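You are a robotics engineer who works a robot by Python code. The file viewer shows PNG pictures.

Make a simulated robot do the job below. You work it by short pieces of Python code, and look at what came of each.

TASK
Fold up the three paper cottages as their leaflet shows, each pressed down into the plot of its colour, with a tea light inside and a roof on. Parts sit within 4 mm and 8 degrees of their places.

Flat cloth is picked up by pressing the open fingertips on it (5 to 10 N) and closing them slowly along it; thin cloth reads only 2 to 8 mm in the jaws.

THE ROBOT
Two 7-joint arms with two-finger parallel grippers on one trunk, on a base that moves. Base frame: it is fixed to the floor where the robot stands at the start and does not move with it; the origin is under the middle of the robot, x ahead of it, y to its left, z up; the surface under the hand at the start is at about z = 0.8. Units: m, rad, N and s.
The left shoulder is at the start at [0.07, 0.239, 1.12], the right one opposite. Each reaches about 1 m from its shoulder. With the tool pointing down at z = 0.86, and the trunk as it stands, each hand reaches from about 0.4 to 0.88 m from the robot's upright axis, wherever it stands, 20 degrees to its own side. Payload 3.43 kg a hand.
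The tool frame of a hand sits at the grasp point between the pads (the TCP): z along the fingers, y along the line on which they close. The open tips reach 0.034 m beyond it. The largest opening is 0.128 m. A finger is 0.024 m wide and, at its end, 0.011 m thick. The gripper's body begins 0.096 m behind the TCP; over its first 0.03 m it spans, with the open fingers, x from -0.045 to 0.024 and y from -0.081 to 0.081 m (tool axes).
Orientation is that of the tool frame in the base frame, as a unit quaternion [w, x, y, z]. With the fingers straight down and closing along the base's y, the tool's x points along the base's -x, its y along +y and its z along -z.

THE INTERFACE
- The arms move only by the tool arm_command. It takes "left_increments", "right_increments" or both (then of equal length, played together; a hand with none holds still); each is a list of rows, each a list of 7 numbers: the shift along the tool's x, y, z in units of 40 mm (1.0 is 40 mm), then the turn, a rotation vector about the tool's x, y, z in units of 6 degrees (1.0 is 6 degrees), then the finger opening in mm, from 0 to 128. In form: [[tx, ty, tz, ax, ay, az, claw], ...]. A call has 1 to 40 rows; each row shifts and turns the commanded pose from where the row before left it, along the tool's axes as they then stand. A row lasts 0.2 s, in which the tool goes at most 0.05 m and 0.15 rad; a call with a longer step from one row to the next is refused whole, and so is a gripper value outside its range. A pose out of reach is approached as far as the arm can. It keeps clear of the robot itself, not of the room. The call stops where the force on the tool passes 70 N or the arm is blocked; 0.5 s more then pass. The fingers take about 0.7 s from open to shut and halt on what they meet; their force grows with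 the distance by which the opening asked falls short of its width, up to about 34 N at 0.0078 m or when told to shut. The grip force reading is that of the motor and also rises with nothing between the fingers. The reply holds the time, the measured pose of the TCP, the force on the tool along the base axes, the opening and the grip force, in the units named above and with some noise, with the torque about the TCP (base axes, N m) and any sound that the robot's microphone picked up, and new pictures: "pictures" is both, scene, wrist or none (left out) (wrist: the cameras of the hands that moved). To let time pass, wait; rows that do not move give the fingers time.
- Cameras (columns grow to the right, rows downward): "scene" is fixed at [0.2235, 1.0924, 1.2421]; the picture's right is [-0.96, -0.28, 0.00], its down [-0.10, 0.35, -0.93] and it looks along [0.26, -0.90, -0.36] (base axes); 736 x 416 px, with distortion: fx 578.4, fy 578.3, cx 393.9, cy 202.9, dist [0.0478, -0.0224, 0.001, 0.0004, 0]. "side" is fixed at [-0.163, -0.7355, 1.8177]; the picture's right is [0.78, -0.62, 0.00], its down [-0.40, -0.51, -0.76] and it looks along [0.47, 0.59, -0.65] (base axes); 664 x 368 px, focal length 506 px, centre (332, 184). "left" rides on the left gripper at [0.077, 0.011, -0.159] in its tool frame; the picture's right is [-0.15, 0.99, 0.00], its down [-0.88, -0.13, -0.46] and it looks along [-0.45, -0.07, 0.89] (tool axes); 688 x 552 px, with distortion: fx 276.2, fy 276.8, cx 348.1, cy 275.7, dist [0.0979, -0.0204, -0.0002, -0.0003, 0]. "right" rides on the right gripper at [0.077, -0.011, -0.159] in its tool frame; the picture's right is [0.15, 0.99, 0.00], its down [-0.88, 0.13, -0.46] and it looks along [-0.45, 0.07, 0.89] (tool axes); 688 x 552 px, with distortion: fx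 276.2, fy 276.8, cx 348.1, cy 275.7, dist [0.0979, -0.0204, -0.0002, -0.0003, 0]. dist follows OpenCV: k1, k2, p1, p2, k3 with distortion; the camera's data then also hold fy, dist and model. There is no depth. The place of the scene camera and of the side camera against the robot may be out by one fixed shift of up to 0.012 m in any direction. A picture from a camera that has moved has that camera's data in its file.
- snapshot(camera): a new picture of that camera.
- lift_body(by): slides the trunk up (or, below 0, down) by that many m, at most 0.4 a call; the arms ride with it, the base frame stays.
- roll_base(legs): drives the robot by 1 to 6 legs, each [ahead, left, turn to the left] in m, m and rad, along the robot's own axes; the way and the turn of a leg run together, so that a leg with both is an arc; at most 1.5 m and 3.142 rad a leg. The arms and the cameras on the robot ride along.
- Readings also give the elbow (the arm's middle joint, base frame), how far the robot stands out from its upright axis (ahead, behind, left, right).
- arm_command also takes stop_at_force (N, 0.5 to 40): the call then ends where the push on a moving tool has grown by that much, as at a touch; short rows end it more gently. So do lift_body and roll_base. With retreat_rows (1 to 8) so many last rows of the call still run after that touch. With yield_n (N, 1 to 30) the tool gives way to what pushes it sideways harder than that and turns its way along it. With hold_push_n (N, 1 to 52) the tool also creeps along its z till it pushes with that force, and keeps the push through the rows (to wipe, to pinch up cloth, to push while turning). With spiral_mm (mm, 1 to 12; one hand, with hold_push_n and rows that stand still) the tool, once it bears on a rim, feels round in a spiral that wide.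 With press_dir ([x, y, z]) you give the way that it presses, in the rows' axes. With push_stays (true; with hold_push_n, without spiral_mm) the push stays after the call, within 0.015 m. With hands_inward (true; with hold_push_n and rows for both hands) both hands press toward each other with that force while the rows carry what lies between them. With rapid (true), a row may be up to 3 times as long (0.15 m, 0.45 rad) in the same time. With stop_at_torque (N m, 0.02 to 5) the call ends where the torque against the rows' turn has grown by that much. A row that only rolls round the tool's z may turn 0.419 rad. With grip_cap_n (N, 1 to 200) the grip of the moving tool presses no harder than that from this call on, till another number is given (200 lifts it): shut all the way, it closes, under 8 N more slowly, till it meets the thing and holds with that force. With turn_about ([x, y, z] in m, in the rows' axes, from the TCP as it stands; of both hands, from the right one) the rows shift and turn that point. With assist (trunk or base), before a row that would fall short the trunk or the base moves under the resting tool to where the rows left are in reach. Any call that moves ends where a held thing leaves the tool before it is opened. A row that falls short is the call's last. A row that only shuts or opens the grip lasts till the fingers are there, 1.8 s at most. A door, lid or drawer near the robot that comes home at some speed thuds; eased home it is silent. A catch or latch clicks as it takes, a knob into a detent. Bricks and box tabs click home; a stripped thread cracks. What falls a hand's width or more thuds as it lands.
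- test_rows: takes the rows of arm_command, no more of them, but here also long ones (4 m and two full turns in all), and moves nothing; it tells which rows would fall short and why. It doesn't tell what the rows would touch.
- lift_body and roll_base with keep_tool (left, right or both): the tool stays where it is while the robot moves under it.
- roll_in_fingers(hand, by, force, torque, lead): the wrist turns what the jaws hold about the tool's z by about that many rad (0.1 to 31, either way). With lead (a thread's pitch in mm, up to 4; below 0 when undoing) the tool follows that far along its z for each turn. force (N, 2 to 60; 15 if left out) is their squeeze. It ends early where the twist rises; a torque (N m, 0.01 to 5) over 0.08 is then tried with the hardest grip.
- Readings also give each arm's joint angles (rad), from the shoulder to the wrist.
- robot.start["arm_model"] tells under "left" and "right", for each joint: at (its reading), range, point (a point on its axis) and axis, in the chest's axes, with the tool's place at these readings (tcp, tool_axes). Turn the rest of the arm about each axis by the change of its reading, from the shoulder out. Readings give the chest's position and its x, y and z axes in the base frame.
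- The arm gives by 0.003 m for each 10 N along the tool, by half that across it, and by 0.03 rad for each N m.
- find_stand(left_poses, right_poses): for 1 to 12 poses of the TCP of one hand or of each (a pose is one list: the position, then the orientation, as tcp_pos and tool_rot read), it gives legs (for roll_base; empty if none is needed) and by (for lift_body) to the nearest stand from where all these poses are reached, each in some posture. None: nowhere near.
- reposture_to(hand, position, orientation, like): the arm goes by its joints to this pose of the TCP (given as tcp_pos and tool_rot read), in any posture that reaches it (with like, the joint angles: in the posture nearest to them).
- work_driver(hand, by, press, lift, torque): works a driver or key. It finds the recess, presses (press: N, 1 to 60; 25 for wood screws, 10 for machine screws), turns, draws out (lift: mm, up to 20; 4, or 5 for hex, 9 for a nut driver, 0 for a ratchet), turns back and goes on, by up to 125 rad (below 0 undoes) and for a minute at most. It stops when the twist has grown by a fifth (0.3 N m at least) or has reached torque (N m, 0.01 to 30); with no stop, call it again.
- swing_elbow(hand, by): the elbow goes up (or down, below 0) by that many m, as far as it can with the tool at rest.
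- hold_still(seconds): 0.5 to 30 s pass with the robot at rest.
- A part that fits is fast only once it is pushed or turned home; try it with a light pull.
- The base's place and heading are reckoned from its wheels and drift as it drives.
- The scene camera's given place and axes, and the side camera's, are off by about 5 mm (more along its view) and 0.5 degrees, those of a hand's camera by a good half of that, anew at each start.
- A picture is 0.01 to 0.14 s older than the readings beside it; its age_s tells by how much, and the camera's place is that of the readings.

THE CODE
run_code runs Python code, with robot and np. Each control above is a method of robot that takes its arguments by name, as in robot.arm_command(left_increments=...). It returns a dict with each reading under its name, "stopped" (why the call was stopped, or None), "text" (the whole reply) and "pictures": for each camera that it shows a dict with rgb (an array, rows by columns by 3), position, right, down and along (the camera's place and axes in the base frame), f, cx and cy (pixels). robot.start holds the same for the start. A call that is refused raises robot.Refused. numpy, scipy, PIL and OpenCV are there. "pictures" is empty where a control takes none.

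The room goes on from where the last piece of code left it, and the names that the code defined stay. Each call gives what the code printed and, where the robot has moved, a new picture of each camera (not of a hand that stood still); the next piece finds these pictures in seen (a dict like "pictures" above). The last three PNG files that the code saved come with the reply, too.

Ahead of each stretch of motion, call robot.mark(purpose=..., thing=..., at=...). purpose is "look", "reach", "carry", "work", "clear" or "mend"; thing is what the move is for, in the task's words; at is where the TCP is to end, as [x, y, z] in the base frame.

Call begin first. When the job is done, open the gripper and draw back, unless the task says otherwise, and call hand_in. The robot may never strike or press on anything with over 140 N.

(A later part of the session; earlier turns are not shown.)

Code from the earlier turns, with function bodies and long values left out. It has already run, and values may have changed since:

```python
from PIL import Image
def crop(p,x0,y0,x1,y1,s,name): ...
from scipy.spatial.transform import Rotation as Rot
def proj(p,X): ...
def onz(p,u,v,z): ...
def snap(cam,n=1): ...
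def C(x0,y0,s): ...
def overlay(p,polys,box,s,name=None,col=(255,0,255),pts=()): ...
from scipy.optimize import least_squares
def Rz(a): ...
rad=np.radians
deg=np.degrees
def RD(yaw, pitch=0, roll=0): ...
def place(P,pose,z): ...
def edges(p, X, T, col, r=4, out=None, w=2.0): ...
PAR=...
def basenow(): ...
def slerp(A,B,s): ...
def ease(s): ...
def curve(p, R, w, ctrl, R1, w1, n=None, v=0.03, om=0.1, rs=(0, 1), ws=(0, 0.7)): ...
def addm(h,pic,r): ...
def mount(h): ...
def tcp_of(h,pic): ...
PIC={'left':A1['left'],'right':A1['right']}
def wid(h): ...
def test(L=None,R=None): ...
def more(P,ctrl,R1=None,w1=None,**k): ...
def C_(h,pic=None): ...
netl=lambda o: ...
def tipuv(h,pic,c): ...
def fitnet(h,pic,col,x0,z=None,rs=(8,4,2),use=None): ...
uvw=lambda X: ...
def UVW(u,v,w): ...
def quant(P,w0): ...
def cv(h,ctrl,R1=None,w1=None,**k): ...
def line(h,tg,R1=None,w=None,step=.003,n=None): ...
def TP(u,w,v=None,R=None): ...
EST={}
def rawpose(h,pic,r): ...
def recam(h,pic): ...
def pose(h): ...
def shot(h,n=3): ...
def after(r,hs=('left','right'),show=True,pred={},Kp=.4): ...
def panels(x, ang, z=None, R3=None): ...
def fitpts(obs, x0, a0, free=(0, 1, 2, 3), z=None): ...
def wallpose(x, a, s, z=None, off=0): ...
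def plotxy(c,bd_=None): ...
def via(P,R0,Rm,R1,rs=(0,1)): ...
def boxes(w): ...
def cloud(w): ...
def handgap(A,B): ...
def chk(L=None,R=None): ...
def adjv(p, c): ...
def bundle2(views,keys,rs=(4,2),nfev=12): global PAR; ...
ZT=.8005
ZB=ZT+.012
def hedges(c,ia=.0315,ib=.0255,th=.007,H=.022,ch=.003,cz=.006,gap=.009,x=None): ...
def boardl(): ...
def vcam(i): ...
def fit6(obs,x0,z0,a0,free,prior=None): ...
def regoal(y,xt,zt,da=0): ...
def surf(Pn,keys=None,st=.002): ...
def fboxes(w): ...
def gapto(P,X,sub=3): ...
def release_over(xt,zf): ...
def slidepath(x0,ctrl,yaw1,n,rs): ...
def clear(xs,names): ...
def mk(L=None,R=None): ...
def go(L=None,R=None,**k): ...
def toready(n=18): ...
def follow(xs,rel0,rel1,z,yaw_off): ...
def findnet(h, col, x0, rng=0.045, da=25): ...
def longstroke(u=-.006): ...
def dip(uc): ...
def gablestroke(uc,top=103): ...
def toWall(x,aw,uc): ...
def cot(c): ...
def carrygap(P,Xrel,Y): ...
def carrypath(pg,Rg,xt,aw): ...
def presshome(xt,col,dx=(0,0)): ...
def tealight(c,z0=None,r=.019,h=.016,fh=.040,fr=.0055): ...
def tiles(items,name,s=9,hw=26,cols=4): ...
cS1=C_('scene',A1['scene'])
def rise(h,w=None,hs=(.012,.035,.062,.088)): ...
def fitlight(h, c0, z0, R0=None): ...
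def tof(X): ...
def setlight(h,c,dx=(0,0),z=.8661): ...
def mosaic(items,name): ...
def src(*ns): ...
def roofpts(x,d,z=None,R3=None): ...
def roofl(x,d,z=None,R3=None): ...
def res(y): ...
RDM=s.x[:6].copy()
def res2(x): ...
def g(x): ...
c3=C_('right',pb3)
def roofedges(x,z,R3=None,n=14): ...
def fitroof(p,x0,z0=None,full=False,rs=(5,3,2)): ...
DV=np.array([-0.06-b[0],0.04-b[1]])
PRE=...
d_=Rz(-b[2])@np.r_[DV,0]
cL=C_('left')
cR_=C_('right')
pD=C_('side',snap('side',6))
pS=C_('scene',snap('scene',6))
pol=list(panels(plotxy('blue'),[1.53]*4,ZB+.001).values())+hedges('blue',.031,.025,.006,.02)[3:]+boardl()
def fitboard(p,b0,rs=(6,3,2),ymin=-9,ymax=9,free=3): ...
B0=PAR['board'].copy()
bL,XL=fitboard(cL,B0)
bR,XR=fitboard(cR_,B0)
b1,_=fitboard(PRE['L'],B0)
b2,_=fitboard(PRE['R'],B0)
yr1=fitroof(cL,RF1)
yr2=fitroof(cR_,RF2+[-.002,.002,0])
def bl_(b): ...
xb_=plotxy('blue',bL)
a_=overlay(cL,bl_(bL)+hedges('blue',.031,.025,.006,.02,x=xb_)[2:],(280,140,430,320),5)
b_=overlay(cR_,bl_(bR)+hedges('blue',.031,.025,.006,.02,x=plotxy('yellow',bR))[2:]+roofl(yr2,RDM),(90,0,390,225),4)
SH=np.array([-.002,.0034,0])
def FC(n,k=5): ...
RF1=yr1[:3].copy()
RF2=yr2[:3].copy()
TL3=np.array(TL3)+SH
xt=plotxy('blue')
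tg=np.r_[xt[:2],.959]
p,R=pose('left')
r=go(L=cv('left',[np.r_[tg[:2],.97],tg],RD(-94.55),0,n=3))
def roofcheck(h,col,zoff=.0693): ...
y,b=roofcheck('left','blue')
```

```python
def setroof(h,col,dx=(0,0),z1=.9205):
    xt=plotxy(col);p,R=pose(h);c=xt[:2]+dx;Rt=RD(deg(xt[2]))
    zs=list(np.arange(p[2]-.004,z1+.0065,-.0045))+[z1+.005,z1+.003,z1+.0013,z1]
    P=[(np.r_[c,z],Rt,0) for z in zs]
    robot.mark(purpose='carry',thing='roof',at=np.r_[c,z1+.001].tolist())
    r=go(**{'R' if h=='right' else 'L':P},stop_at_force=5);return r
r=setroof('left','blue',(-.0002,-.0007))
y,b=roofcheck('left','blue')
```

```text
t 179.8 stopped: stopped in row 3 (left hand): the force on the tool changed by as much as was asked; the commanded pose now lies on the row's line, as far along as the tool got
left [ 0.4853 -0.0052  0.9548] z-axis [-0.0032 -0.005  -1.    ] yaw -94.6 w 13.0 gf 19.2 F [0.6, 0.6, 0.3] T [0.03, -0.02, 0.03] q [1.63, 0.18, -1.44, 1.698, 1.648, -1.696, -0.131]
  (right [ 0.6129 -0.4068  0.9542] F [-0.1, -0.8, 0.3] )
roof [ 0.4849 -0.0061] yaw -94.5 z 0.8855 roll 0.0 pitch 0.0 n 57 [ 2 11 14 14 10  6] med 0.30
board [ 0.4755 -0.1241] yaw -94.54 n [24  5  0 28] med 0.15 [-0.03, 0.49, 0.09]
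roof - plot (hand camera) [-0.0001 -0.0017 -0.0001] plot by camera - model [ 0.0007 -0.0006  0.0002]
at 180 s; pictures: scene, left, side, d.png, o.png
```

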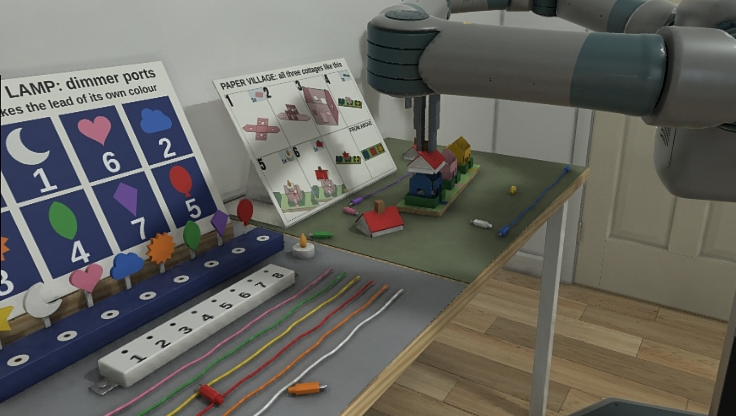

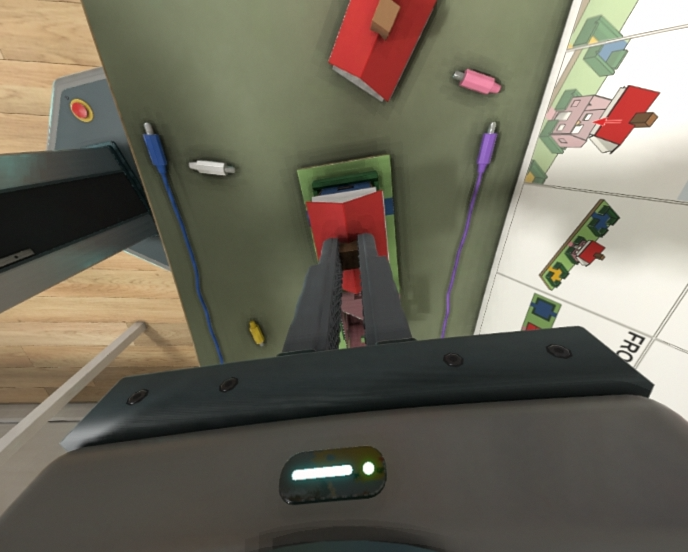

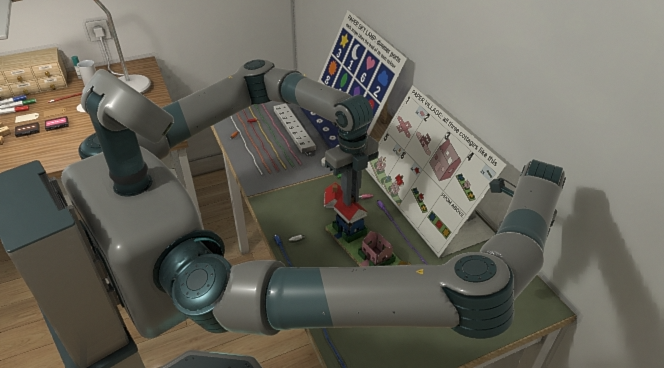

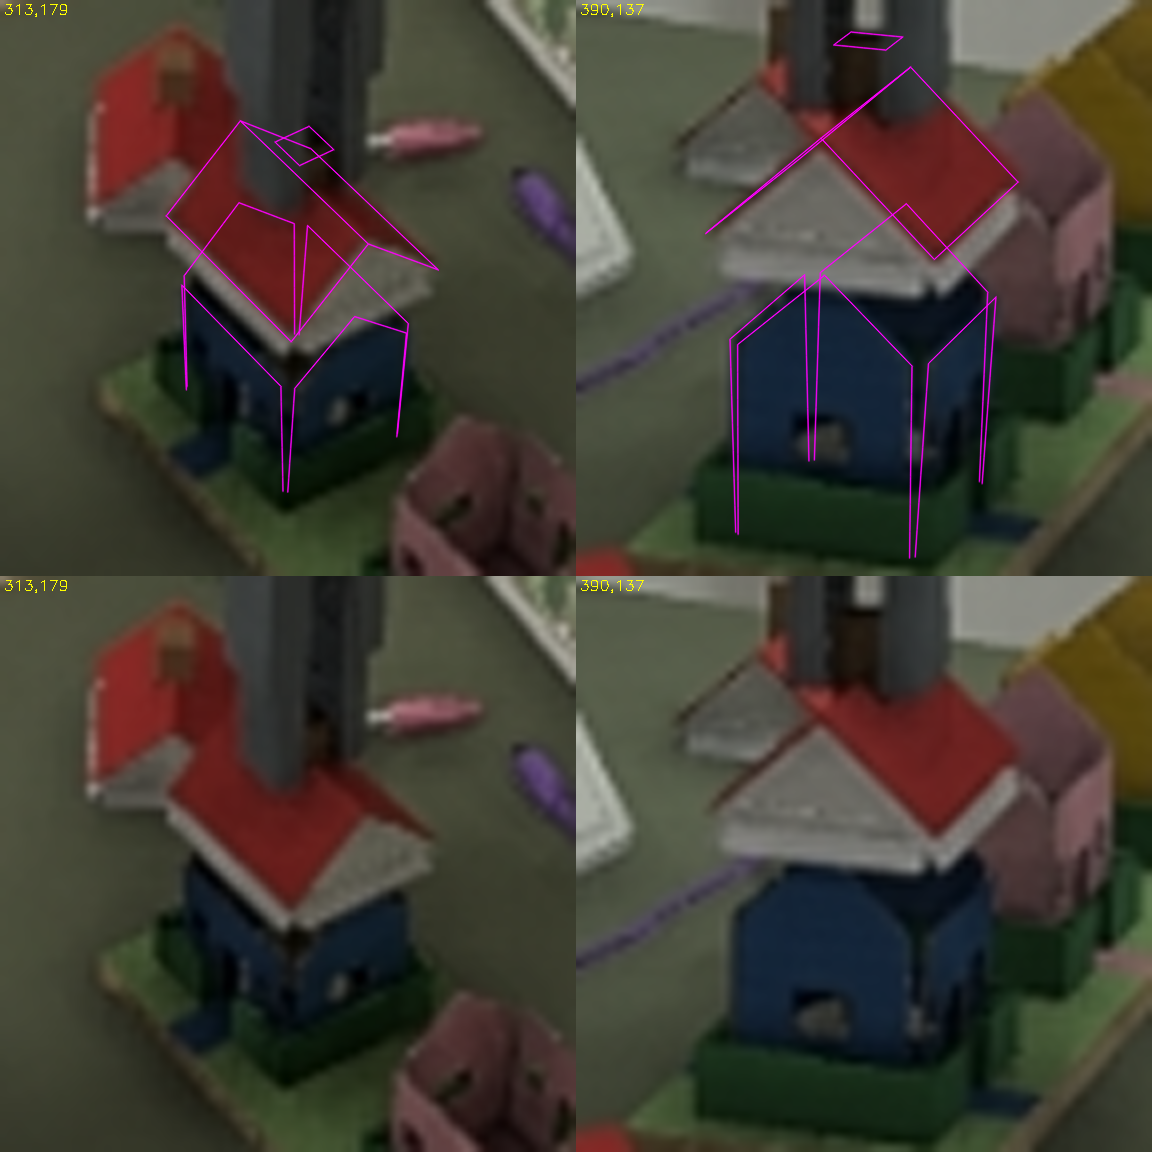

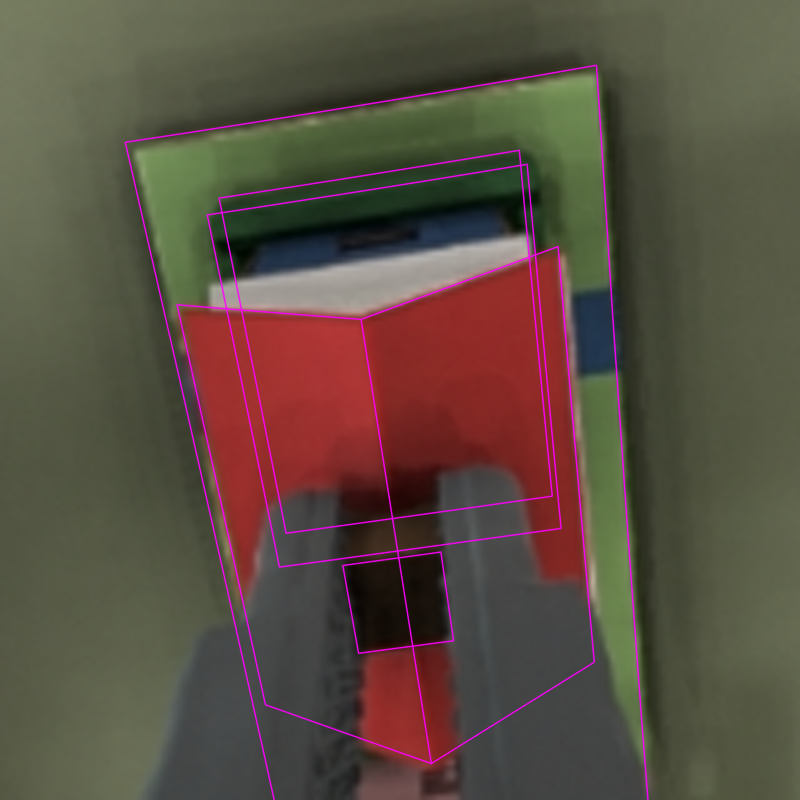

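```python
cL=C_('left');p,R=pose('left')
y6=fitroof(cL,np.r_[p[:2],xt[2]],p[2]-.0693,full=True)
y6p=fitroof(PRE['L'],np.r_[PRE['pl'][0][:2],xt[2]],PRE['pl'][0][2]-.0693,full=True)
f=C(275,150,6)
for u in((219,272),(605,214)):
    X=onz(PRE['L'],*f(*u),y6p[3]*0+PRE['pl'][0][2]-.0693);print('skirt corner',(X-np.r_[PRE['pl'][0][:2],0])@Rz(rad(-94.3)))
def cotl(c,b=B0): return list(panels(plotxy(c,b),[1.53]*4,ZB+.001).values())[:4]
a_=overlay(PRE['R'],cotl('yellow')+cotl('pink'),(300,0,440,290),4)
b_=overlay(PRE['L'],cotl('blue'),(450,265,550,345),9)
Image.fromarray(a_).save('o.png');Image.fromarray(b_).save('d.png')
crop(PRE['pS'],395,130,485,215,12,'s.png')
```

```text
roof [ 0.4848 -0.0066] yaw -94.7 z 0.8872 roll -0.9 pitch -1.8 n 56 [ 2 11 14 14  9  6] med 0.10
roof [0.3355 0.165 ] yaw -94.4 z 0.9073 roll -0.1 pitch -0.5 n 57 [ 2 11 14 14 10  6] med 0.09
skirt corner [-0.037  -0.0256  0.9062]
skirt corner [-0.0367  0.0261  0.9062]
at 180 s; pictures: o.png, d.png, s.png
```

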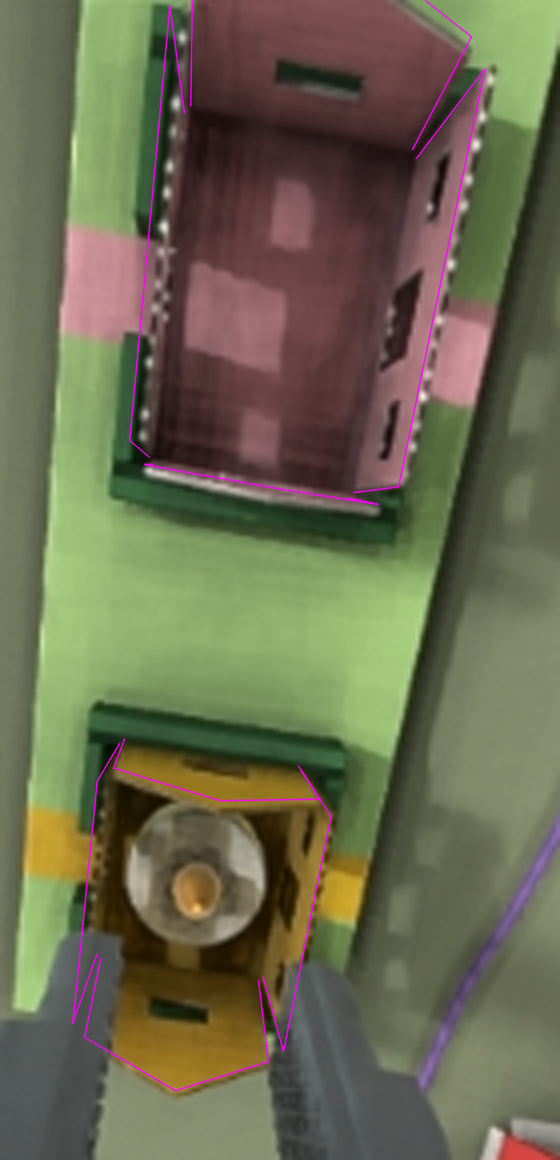

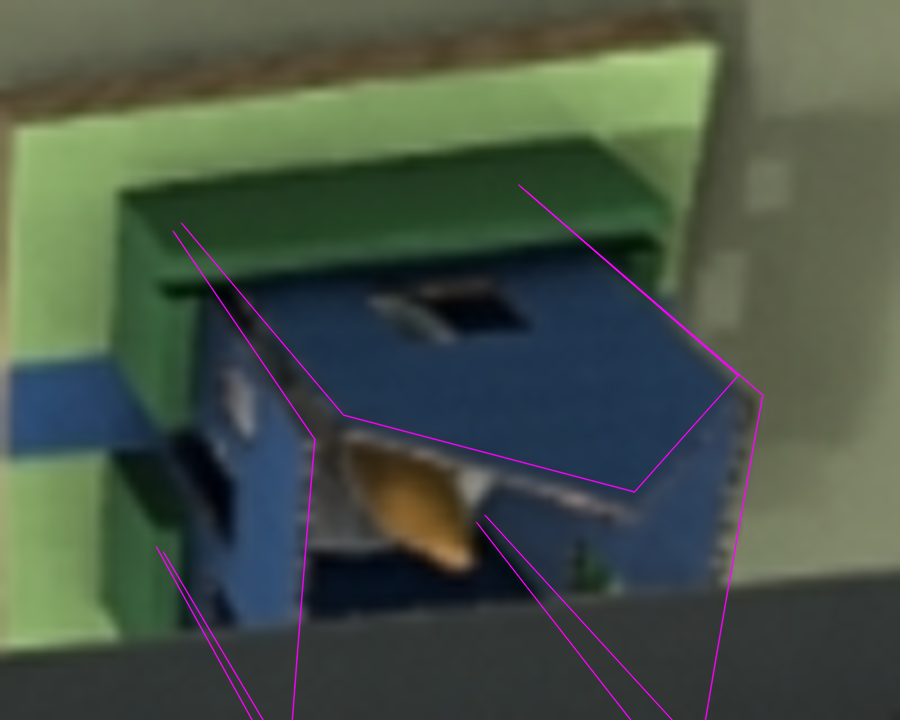

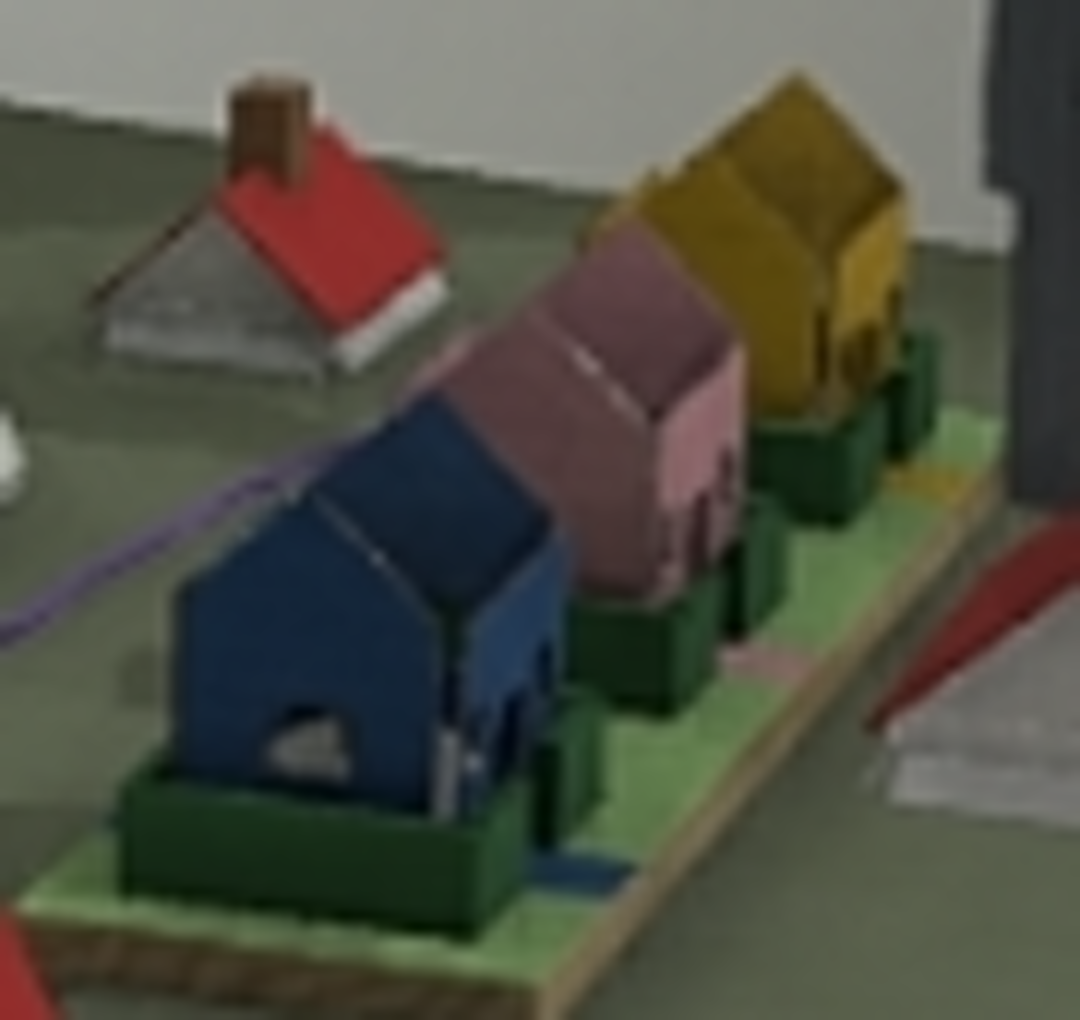

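```python
a_=overlay(c3,cotl('blue'),(310,0,500,150),6)
Image.fromarray(a_).save('o.png')
pD=FC('side',10);pS=FC('scene',10)
mosaic([(pD,(325,185,375,245),14),(pS,(400,140,460,200),14)],'d.png')
crop(PIC['left'],295,160,405,310,7,'s.png')
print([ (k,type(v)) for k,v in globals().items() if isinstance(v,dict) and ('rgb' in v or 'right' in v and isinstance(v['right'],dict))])
```

```text
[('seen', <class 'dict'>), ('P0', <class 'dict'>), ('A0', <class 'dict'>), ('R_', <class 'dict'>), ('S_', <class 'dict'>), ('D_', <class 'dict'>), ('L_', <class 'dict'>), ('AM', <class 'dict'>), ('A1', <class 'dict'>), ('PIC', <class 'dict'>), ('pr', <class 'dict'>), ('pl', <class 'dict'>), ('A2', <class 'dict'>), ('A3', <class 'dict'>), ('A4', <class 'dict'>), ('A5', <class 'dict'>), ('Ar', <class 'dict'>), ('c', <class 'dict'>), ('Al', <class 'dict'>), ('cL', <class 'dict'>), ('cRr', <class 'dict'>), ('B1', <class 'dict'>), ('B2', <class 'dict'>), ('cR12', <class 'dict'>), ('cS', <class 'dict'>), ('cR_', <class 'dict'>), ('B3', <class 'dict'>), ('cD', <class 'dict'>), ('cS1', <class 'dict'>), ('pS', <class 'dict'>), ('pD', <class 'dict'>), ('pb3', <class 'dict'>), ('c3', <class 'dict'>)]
at 180 s; pictures: o.png, d.png, s.png
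```

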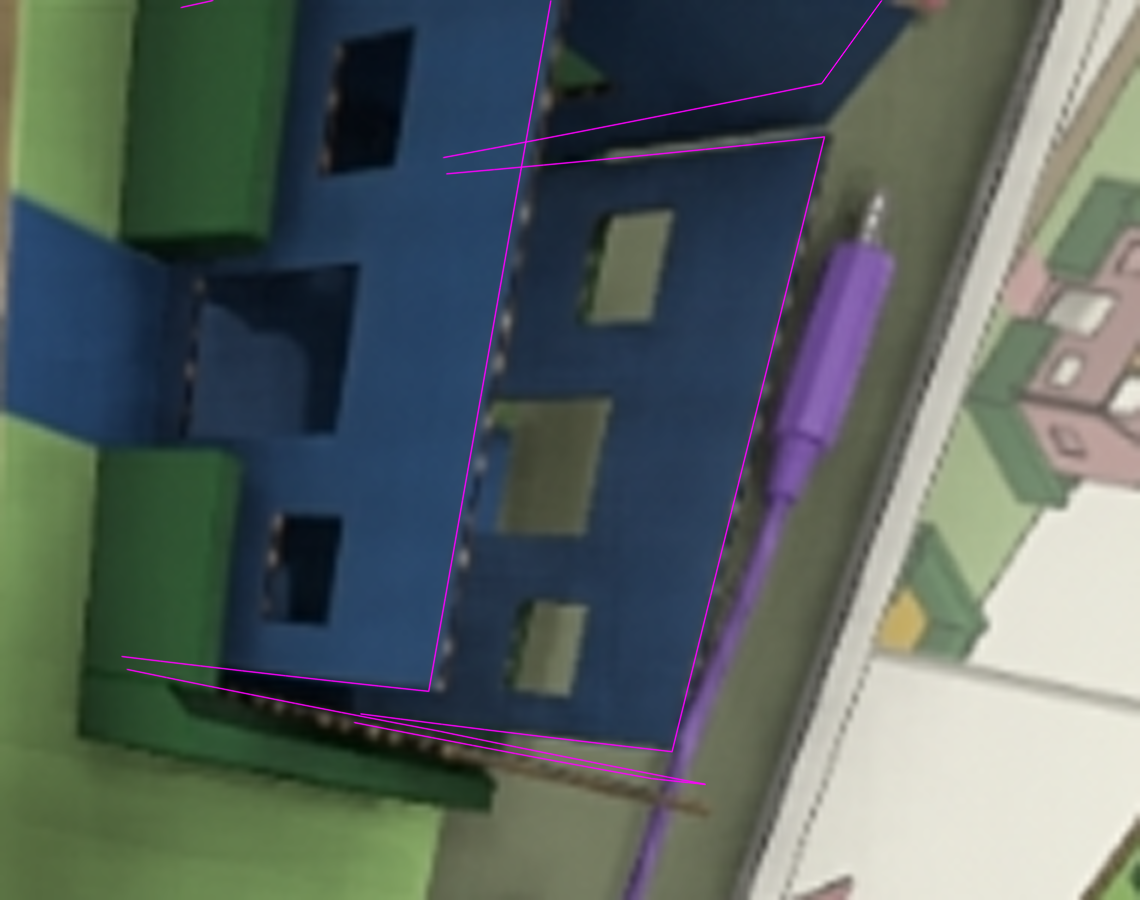

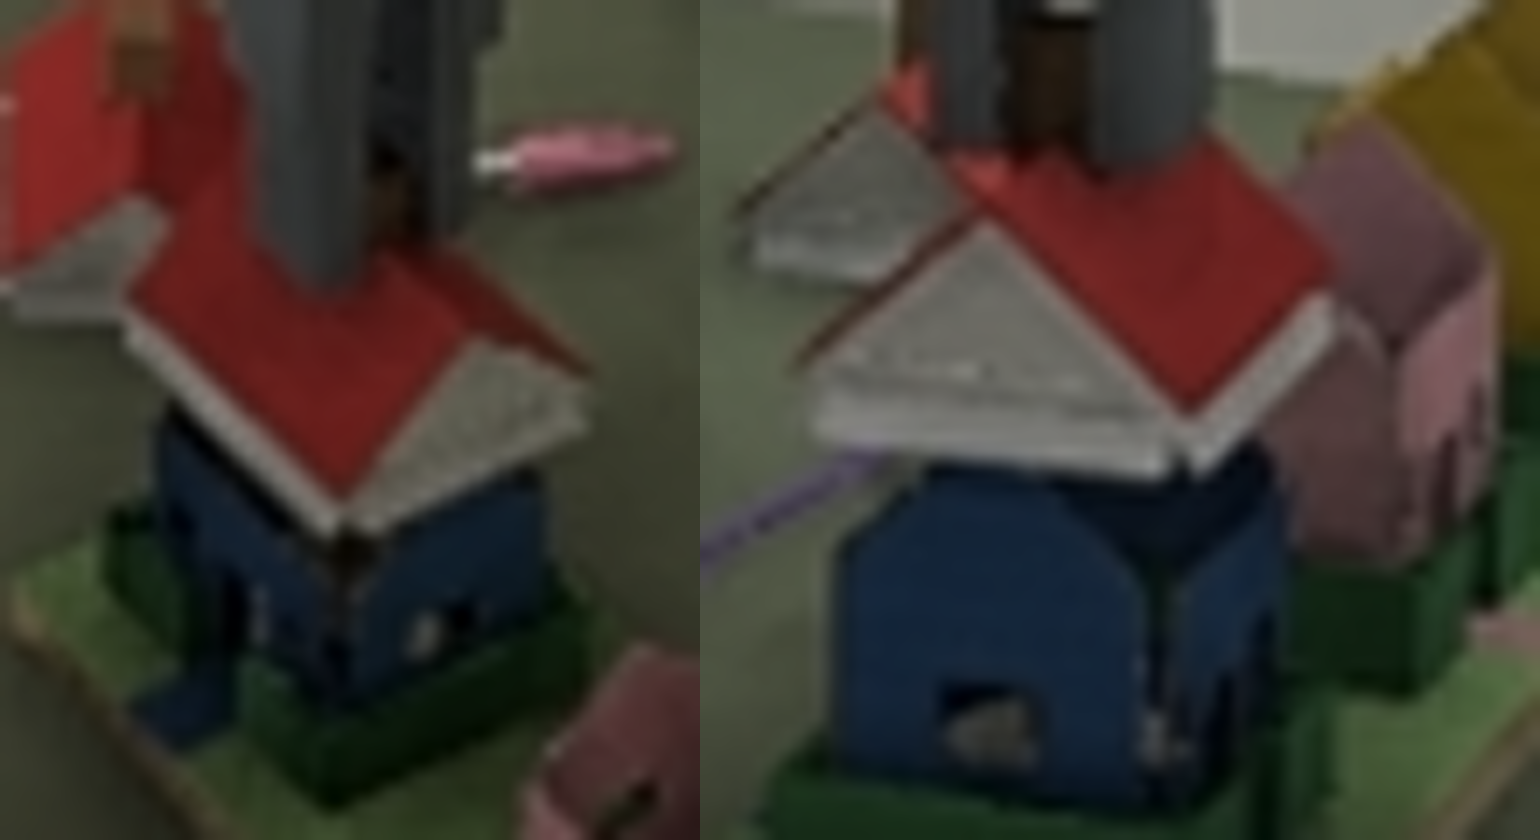

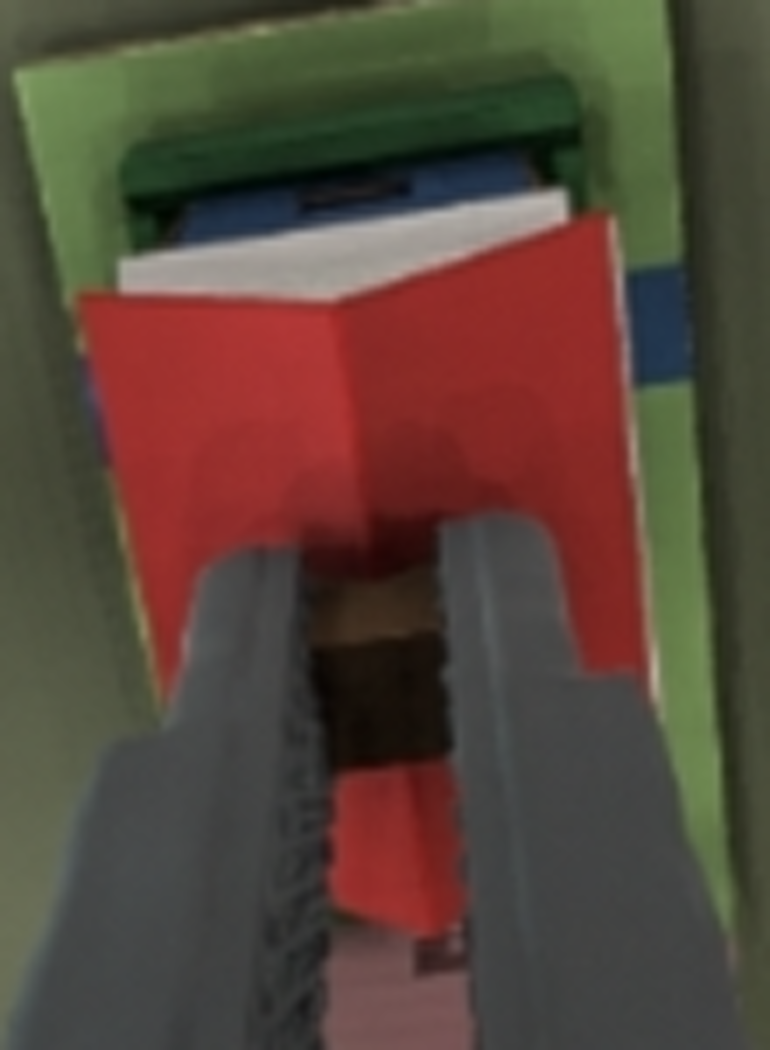

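```python
p,R=pose('left');xt=plotxy('blue');ax=np.array([np.cos(xt[2]),np.sin(xt[2])])  # ax points to the far gable
c0=p[:2]+ax*.0017+[.0001,0];c1_=p[:2]-ax*.0015;Rt=R
print(c0-xt[:2],c1_-xt[:2])
P=[(np.r_[p[:2]+ax*.001,p[2]+.002],Rt,0),(np.r_[c0,p[2]+.001],Rt,0),(np.r_[c0,.952],Rt,0),(np.r_[c0,.949],Rt,0),(np.r_[c0,.946],Rt,0),(np.r_[(c0+c1_)/2,.943],Rt,0),(np.r_[c1_,.940],Rt,0)]
robot.mark(purpose='mend',thing='roof',at=np.r_[c1_,.922].tolist())
r=go(L=P,stop_at_force=5)
y,b=roofcheck('left','blue')
```

```text
[ 0.0009 -0.0031] [0.0011 0.0001]
t 181.6 stopped: None
left [ 0.4853 -0.0031  0.9399] z-axis [-0.0001 -0.004  -1.    ] yaw -94.6 w 13.0 gf 19.8 F [0.2, -0.2, -0.1] T [-0.03, 0.01, 0.0] q [1.613, 0.185, -1.454, 1.712, 1.62, -1.684, -0.126]
  (right [ 0.6128 -0.407   0.954 ] F [0.9, -1.0, -0.6] )
roof [ 0.4851 -0.0039] yaw -94.6 z 0.8706 roll 0.0 pitch 0.0 n 57 [ 2 11 14 14 10  6] med 0.24
board [ 0.4749 -0.124 ] yaw -94.57 n [24 15  0 26] med 0.31 [-0.01, 0.62, 0.2]
roof - plot (hand camera) [ 0.0007  0.0005 -0.0005] plot by camera - model [ 0.0001 -0.0006 -0.0002]
at 182 s; pictures: scene, left, side, d.png, o.png
```

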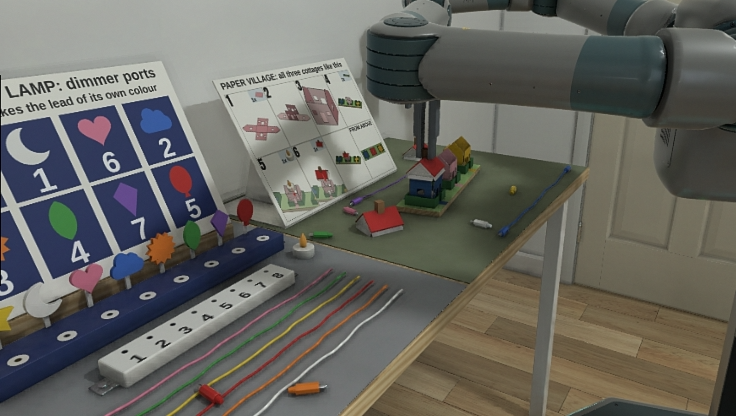

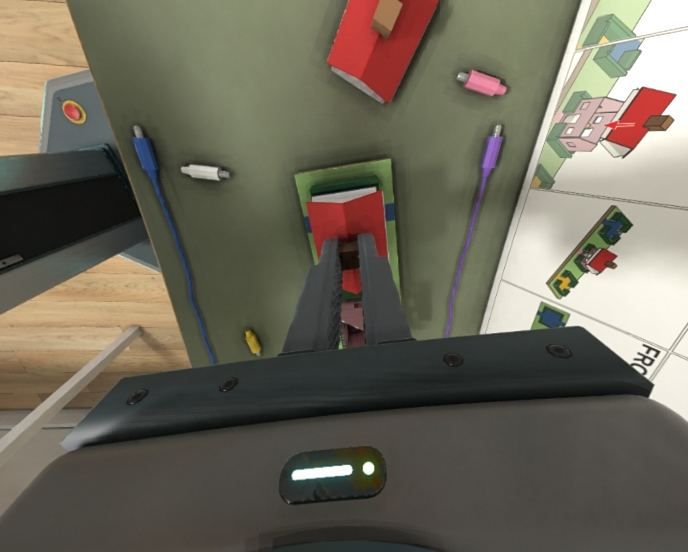

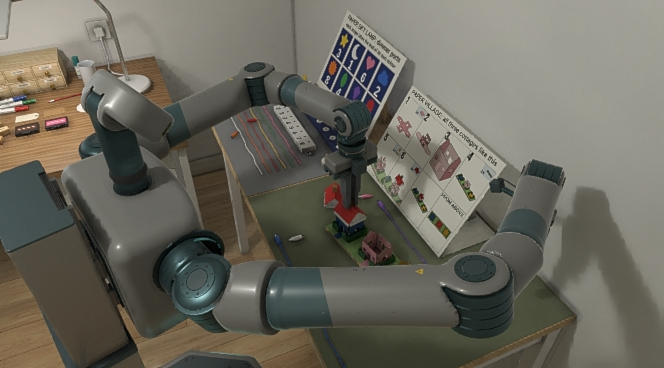

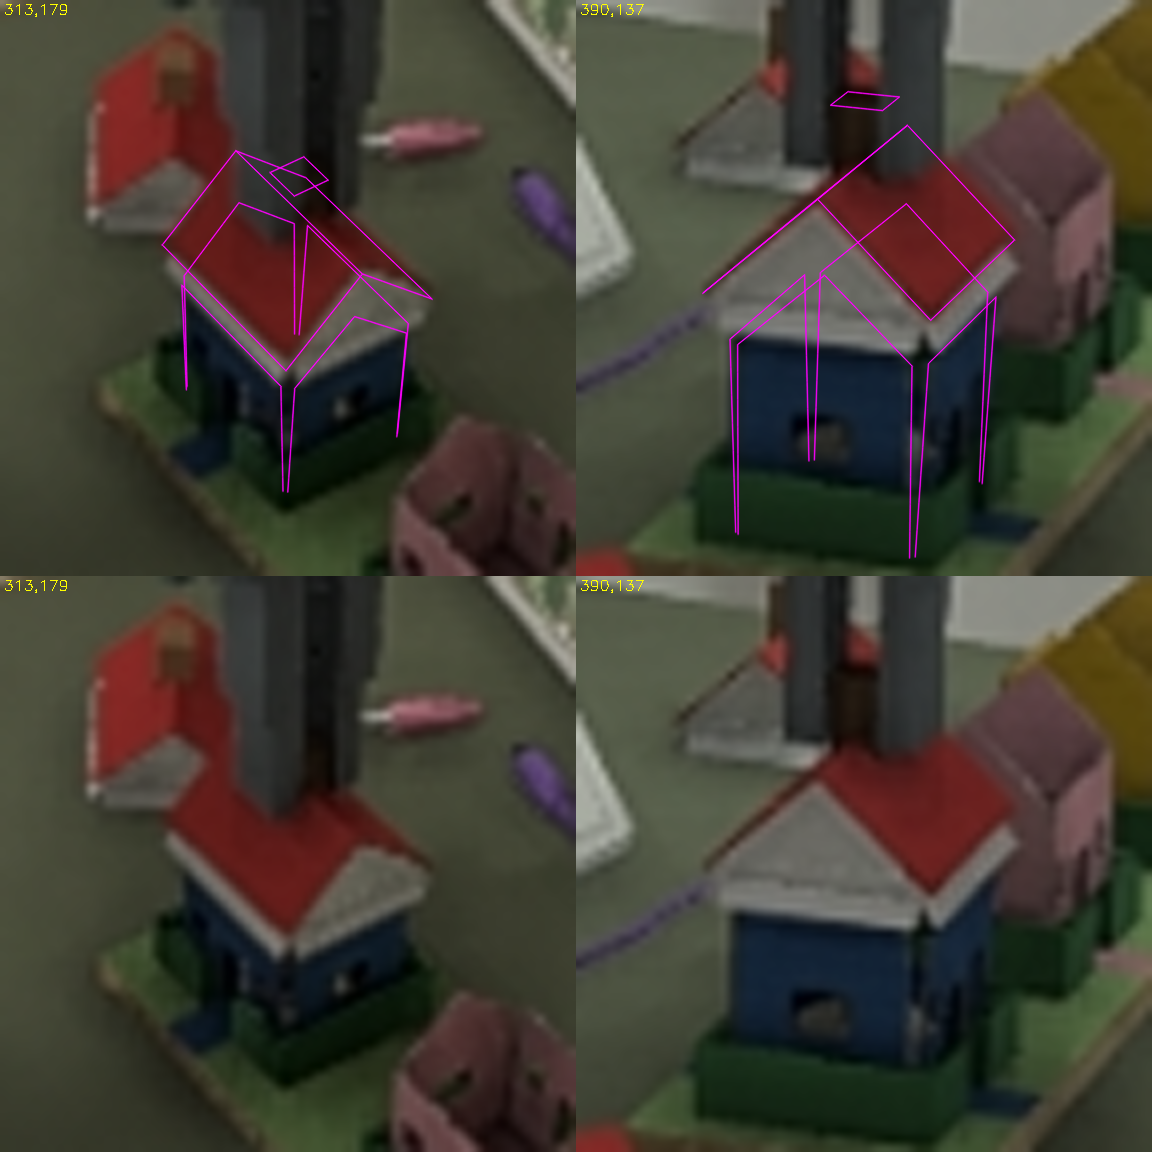

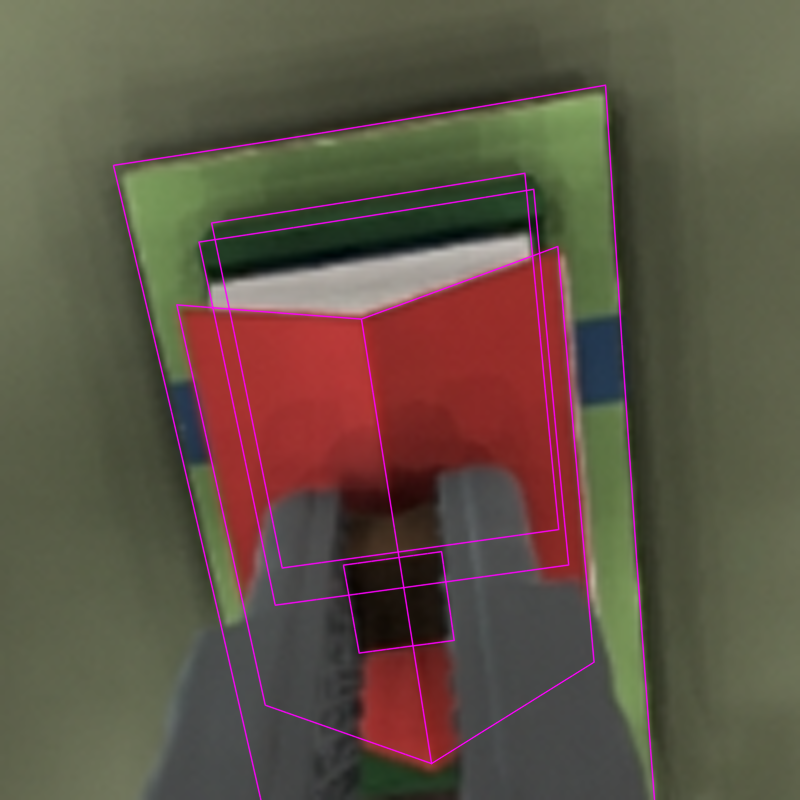

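```python
p,R=pose('left');c=p[:2]+[-.0002,-.0006]
P=[(np.r_[c,z],R,0) for z in(.9365,.933,.9295,.9265,.924,.922,.9205)]
robot.mark(purpose='carry',thing='roof',at=np.r_[c,.922].tolist())
r=go(L=P,stop_at_force=5)
y,b=roofcheck('left','blue')
p,R=pose('left');y6=fitroof(C_('left'),np.r_[p[:2],xt[2]],p[2]-.0693,full=True)
```

```text
t 183.3 stopped: stopped in row 6 (left hand): the force on the tool changed by as much as was asked; the commanded pose now lies on the row's line, as far along as the tool got
left [ 0.4845 -0.003   0.9286] z-axis [ 0.0044 -0.0013 -1.    ] yaw -94.6 w 13.0 gf 19.6 F [-0.9, 0.6, 0.6] T [0.04, -0.07, 0.02] q [1.595, 0.185, -1.464, 1.717, 1.602, -1.676, -0.122]
  (right [ 0.6129 -0.4071  0.9538] F [-0.7, 0.9, -0.1] )
roof [ 0.4846 -0.0038] yaw -94.7 z 0.8593 roll 0.0 pitch 0.0 n 57 [ 2 11 14 14 10  6] med 0.25
board [ 0.4752 -0.1233] yaw -94.55 n [24 14  0 29] med 0.28 [-0.04, 0.63, 0.16]
roof - plot (hand camera) [-0.0002 -0.0001 -0.0034] plot by camera - model [ 0.0004  0.0001 -0.    ]
roof [ 0.4846 -0.0043] yaw -94.8 z 0.8611 roll 0.4 pitch -1.8 n 56 [ 2 11 14 14  9  6] med 0.11
at 183 s; pictures: scene, left, side, d.png, o.png
```

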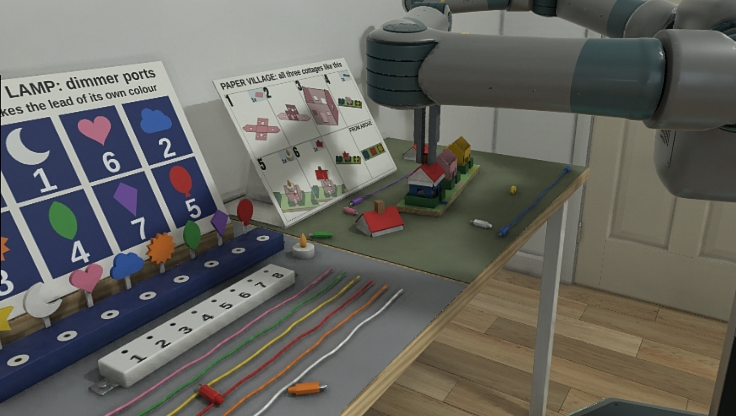

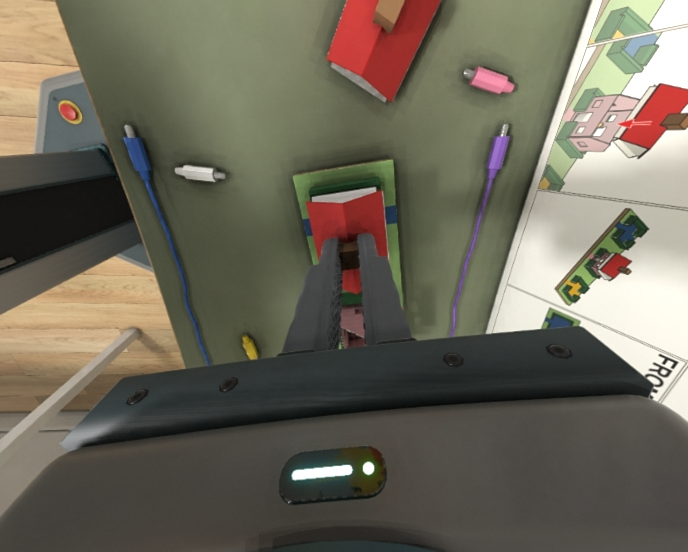

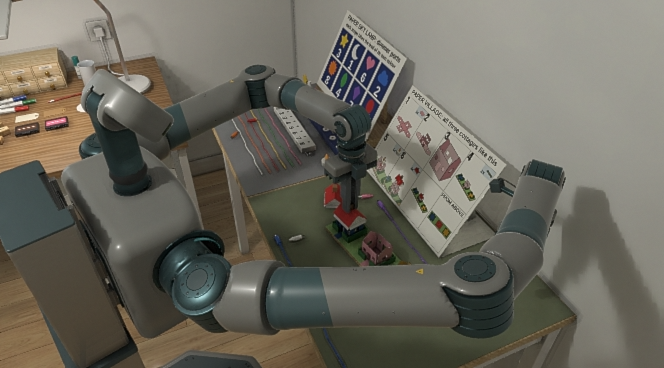

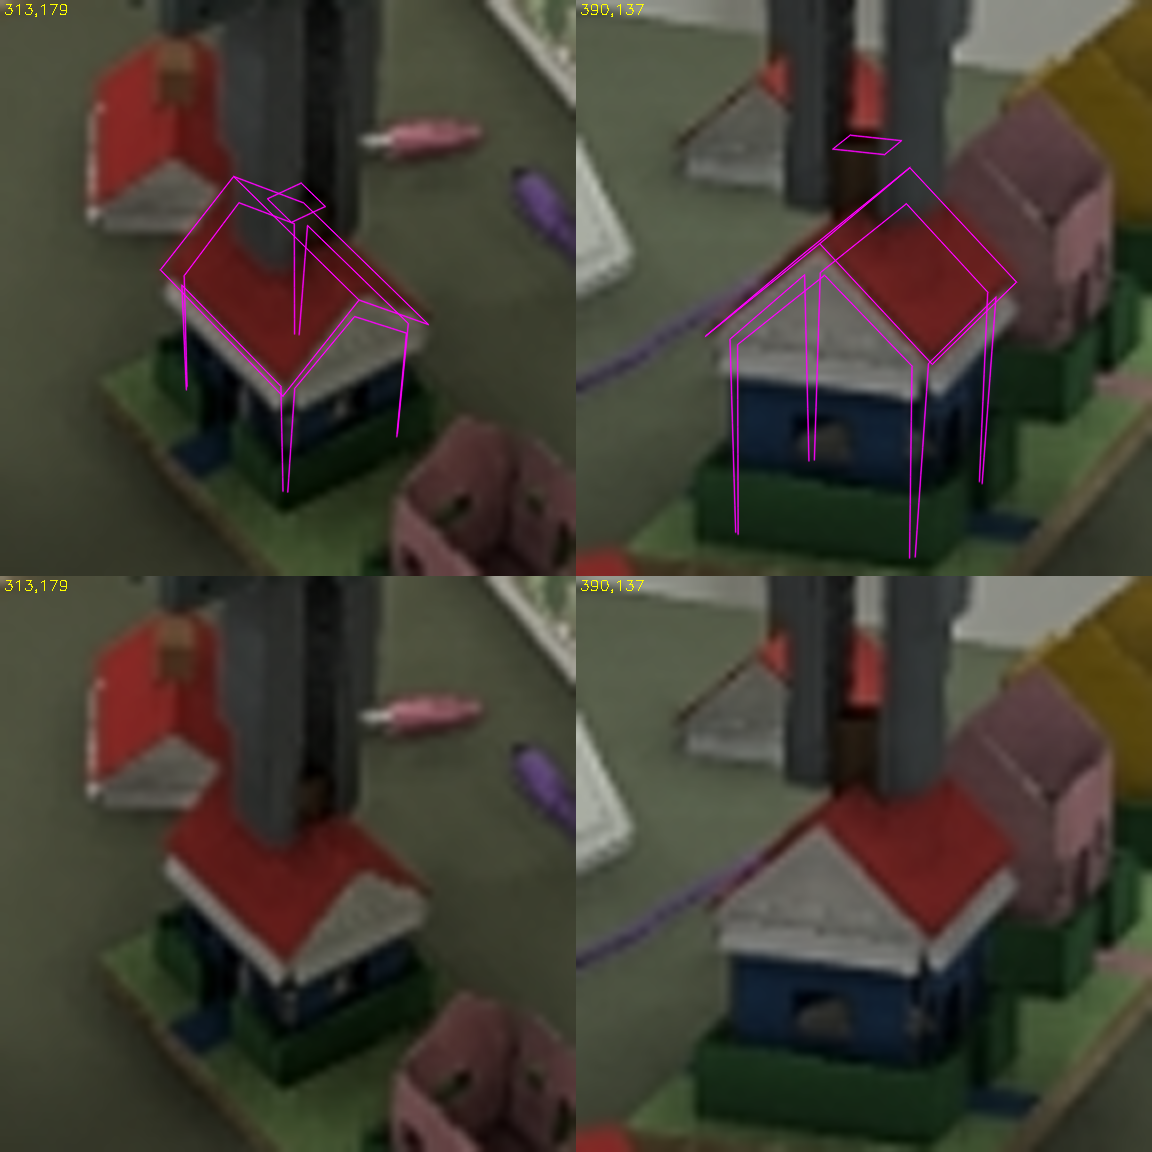

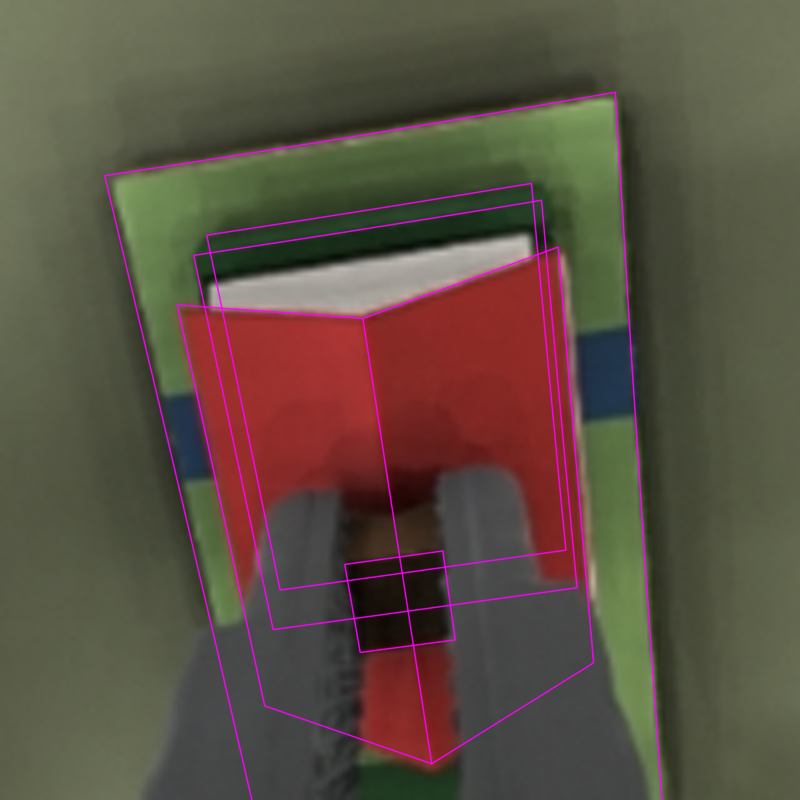

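```python
cL=C_('left');shot('left',8)
mosaic([(PIC['left'],(530,190,660,320),6),(PIC['left'],(550,60,688,190),6)],'o.png')
RF3o=np.array([0.5758,0.5653,rad(132.3)])
pol=[]
for z in(0,.004,.008,.012):
    for a in (.0315,): pol.append(place(np.array([[a,-.026],[a,.026]]),RF3o,ZT+z))
a_=overlay(cS1,[],(205,310,285,390),11);b_=overlay(cS1,pol+[place(np.array([[.0369,-.026],[.0369,.026]]),RF3o,ZT)],(205,310,285,390),11)
Image.fromarray(np.hstack([a_,b_])).save('d.png')
a_=overlay(vcam(10),[],(480,100,640,260),6)
Image.fromarray(a_).save('s.png')
```

```text
at 183 s; pictures: o.png, d.png, s.png
```

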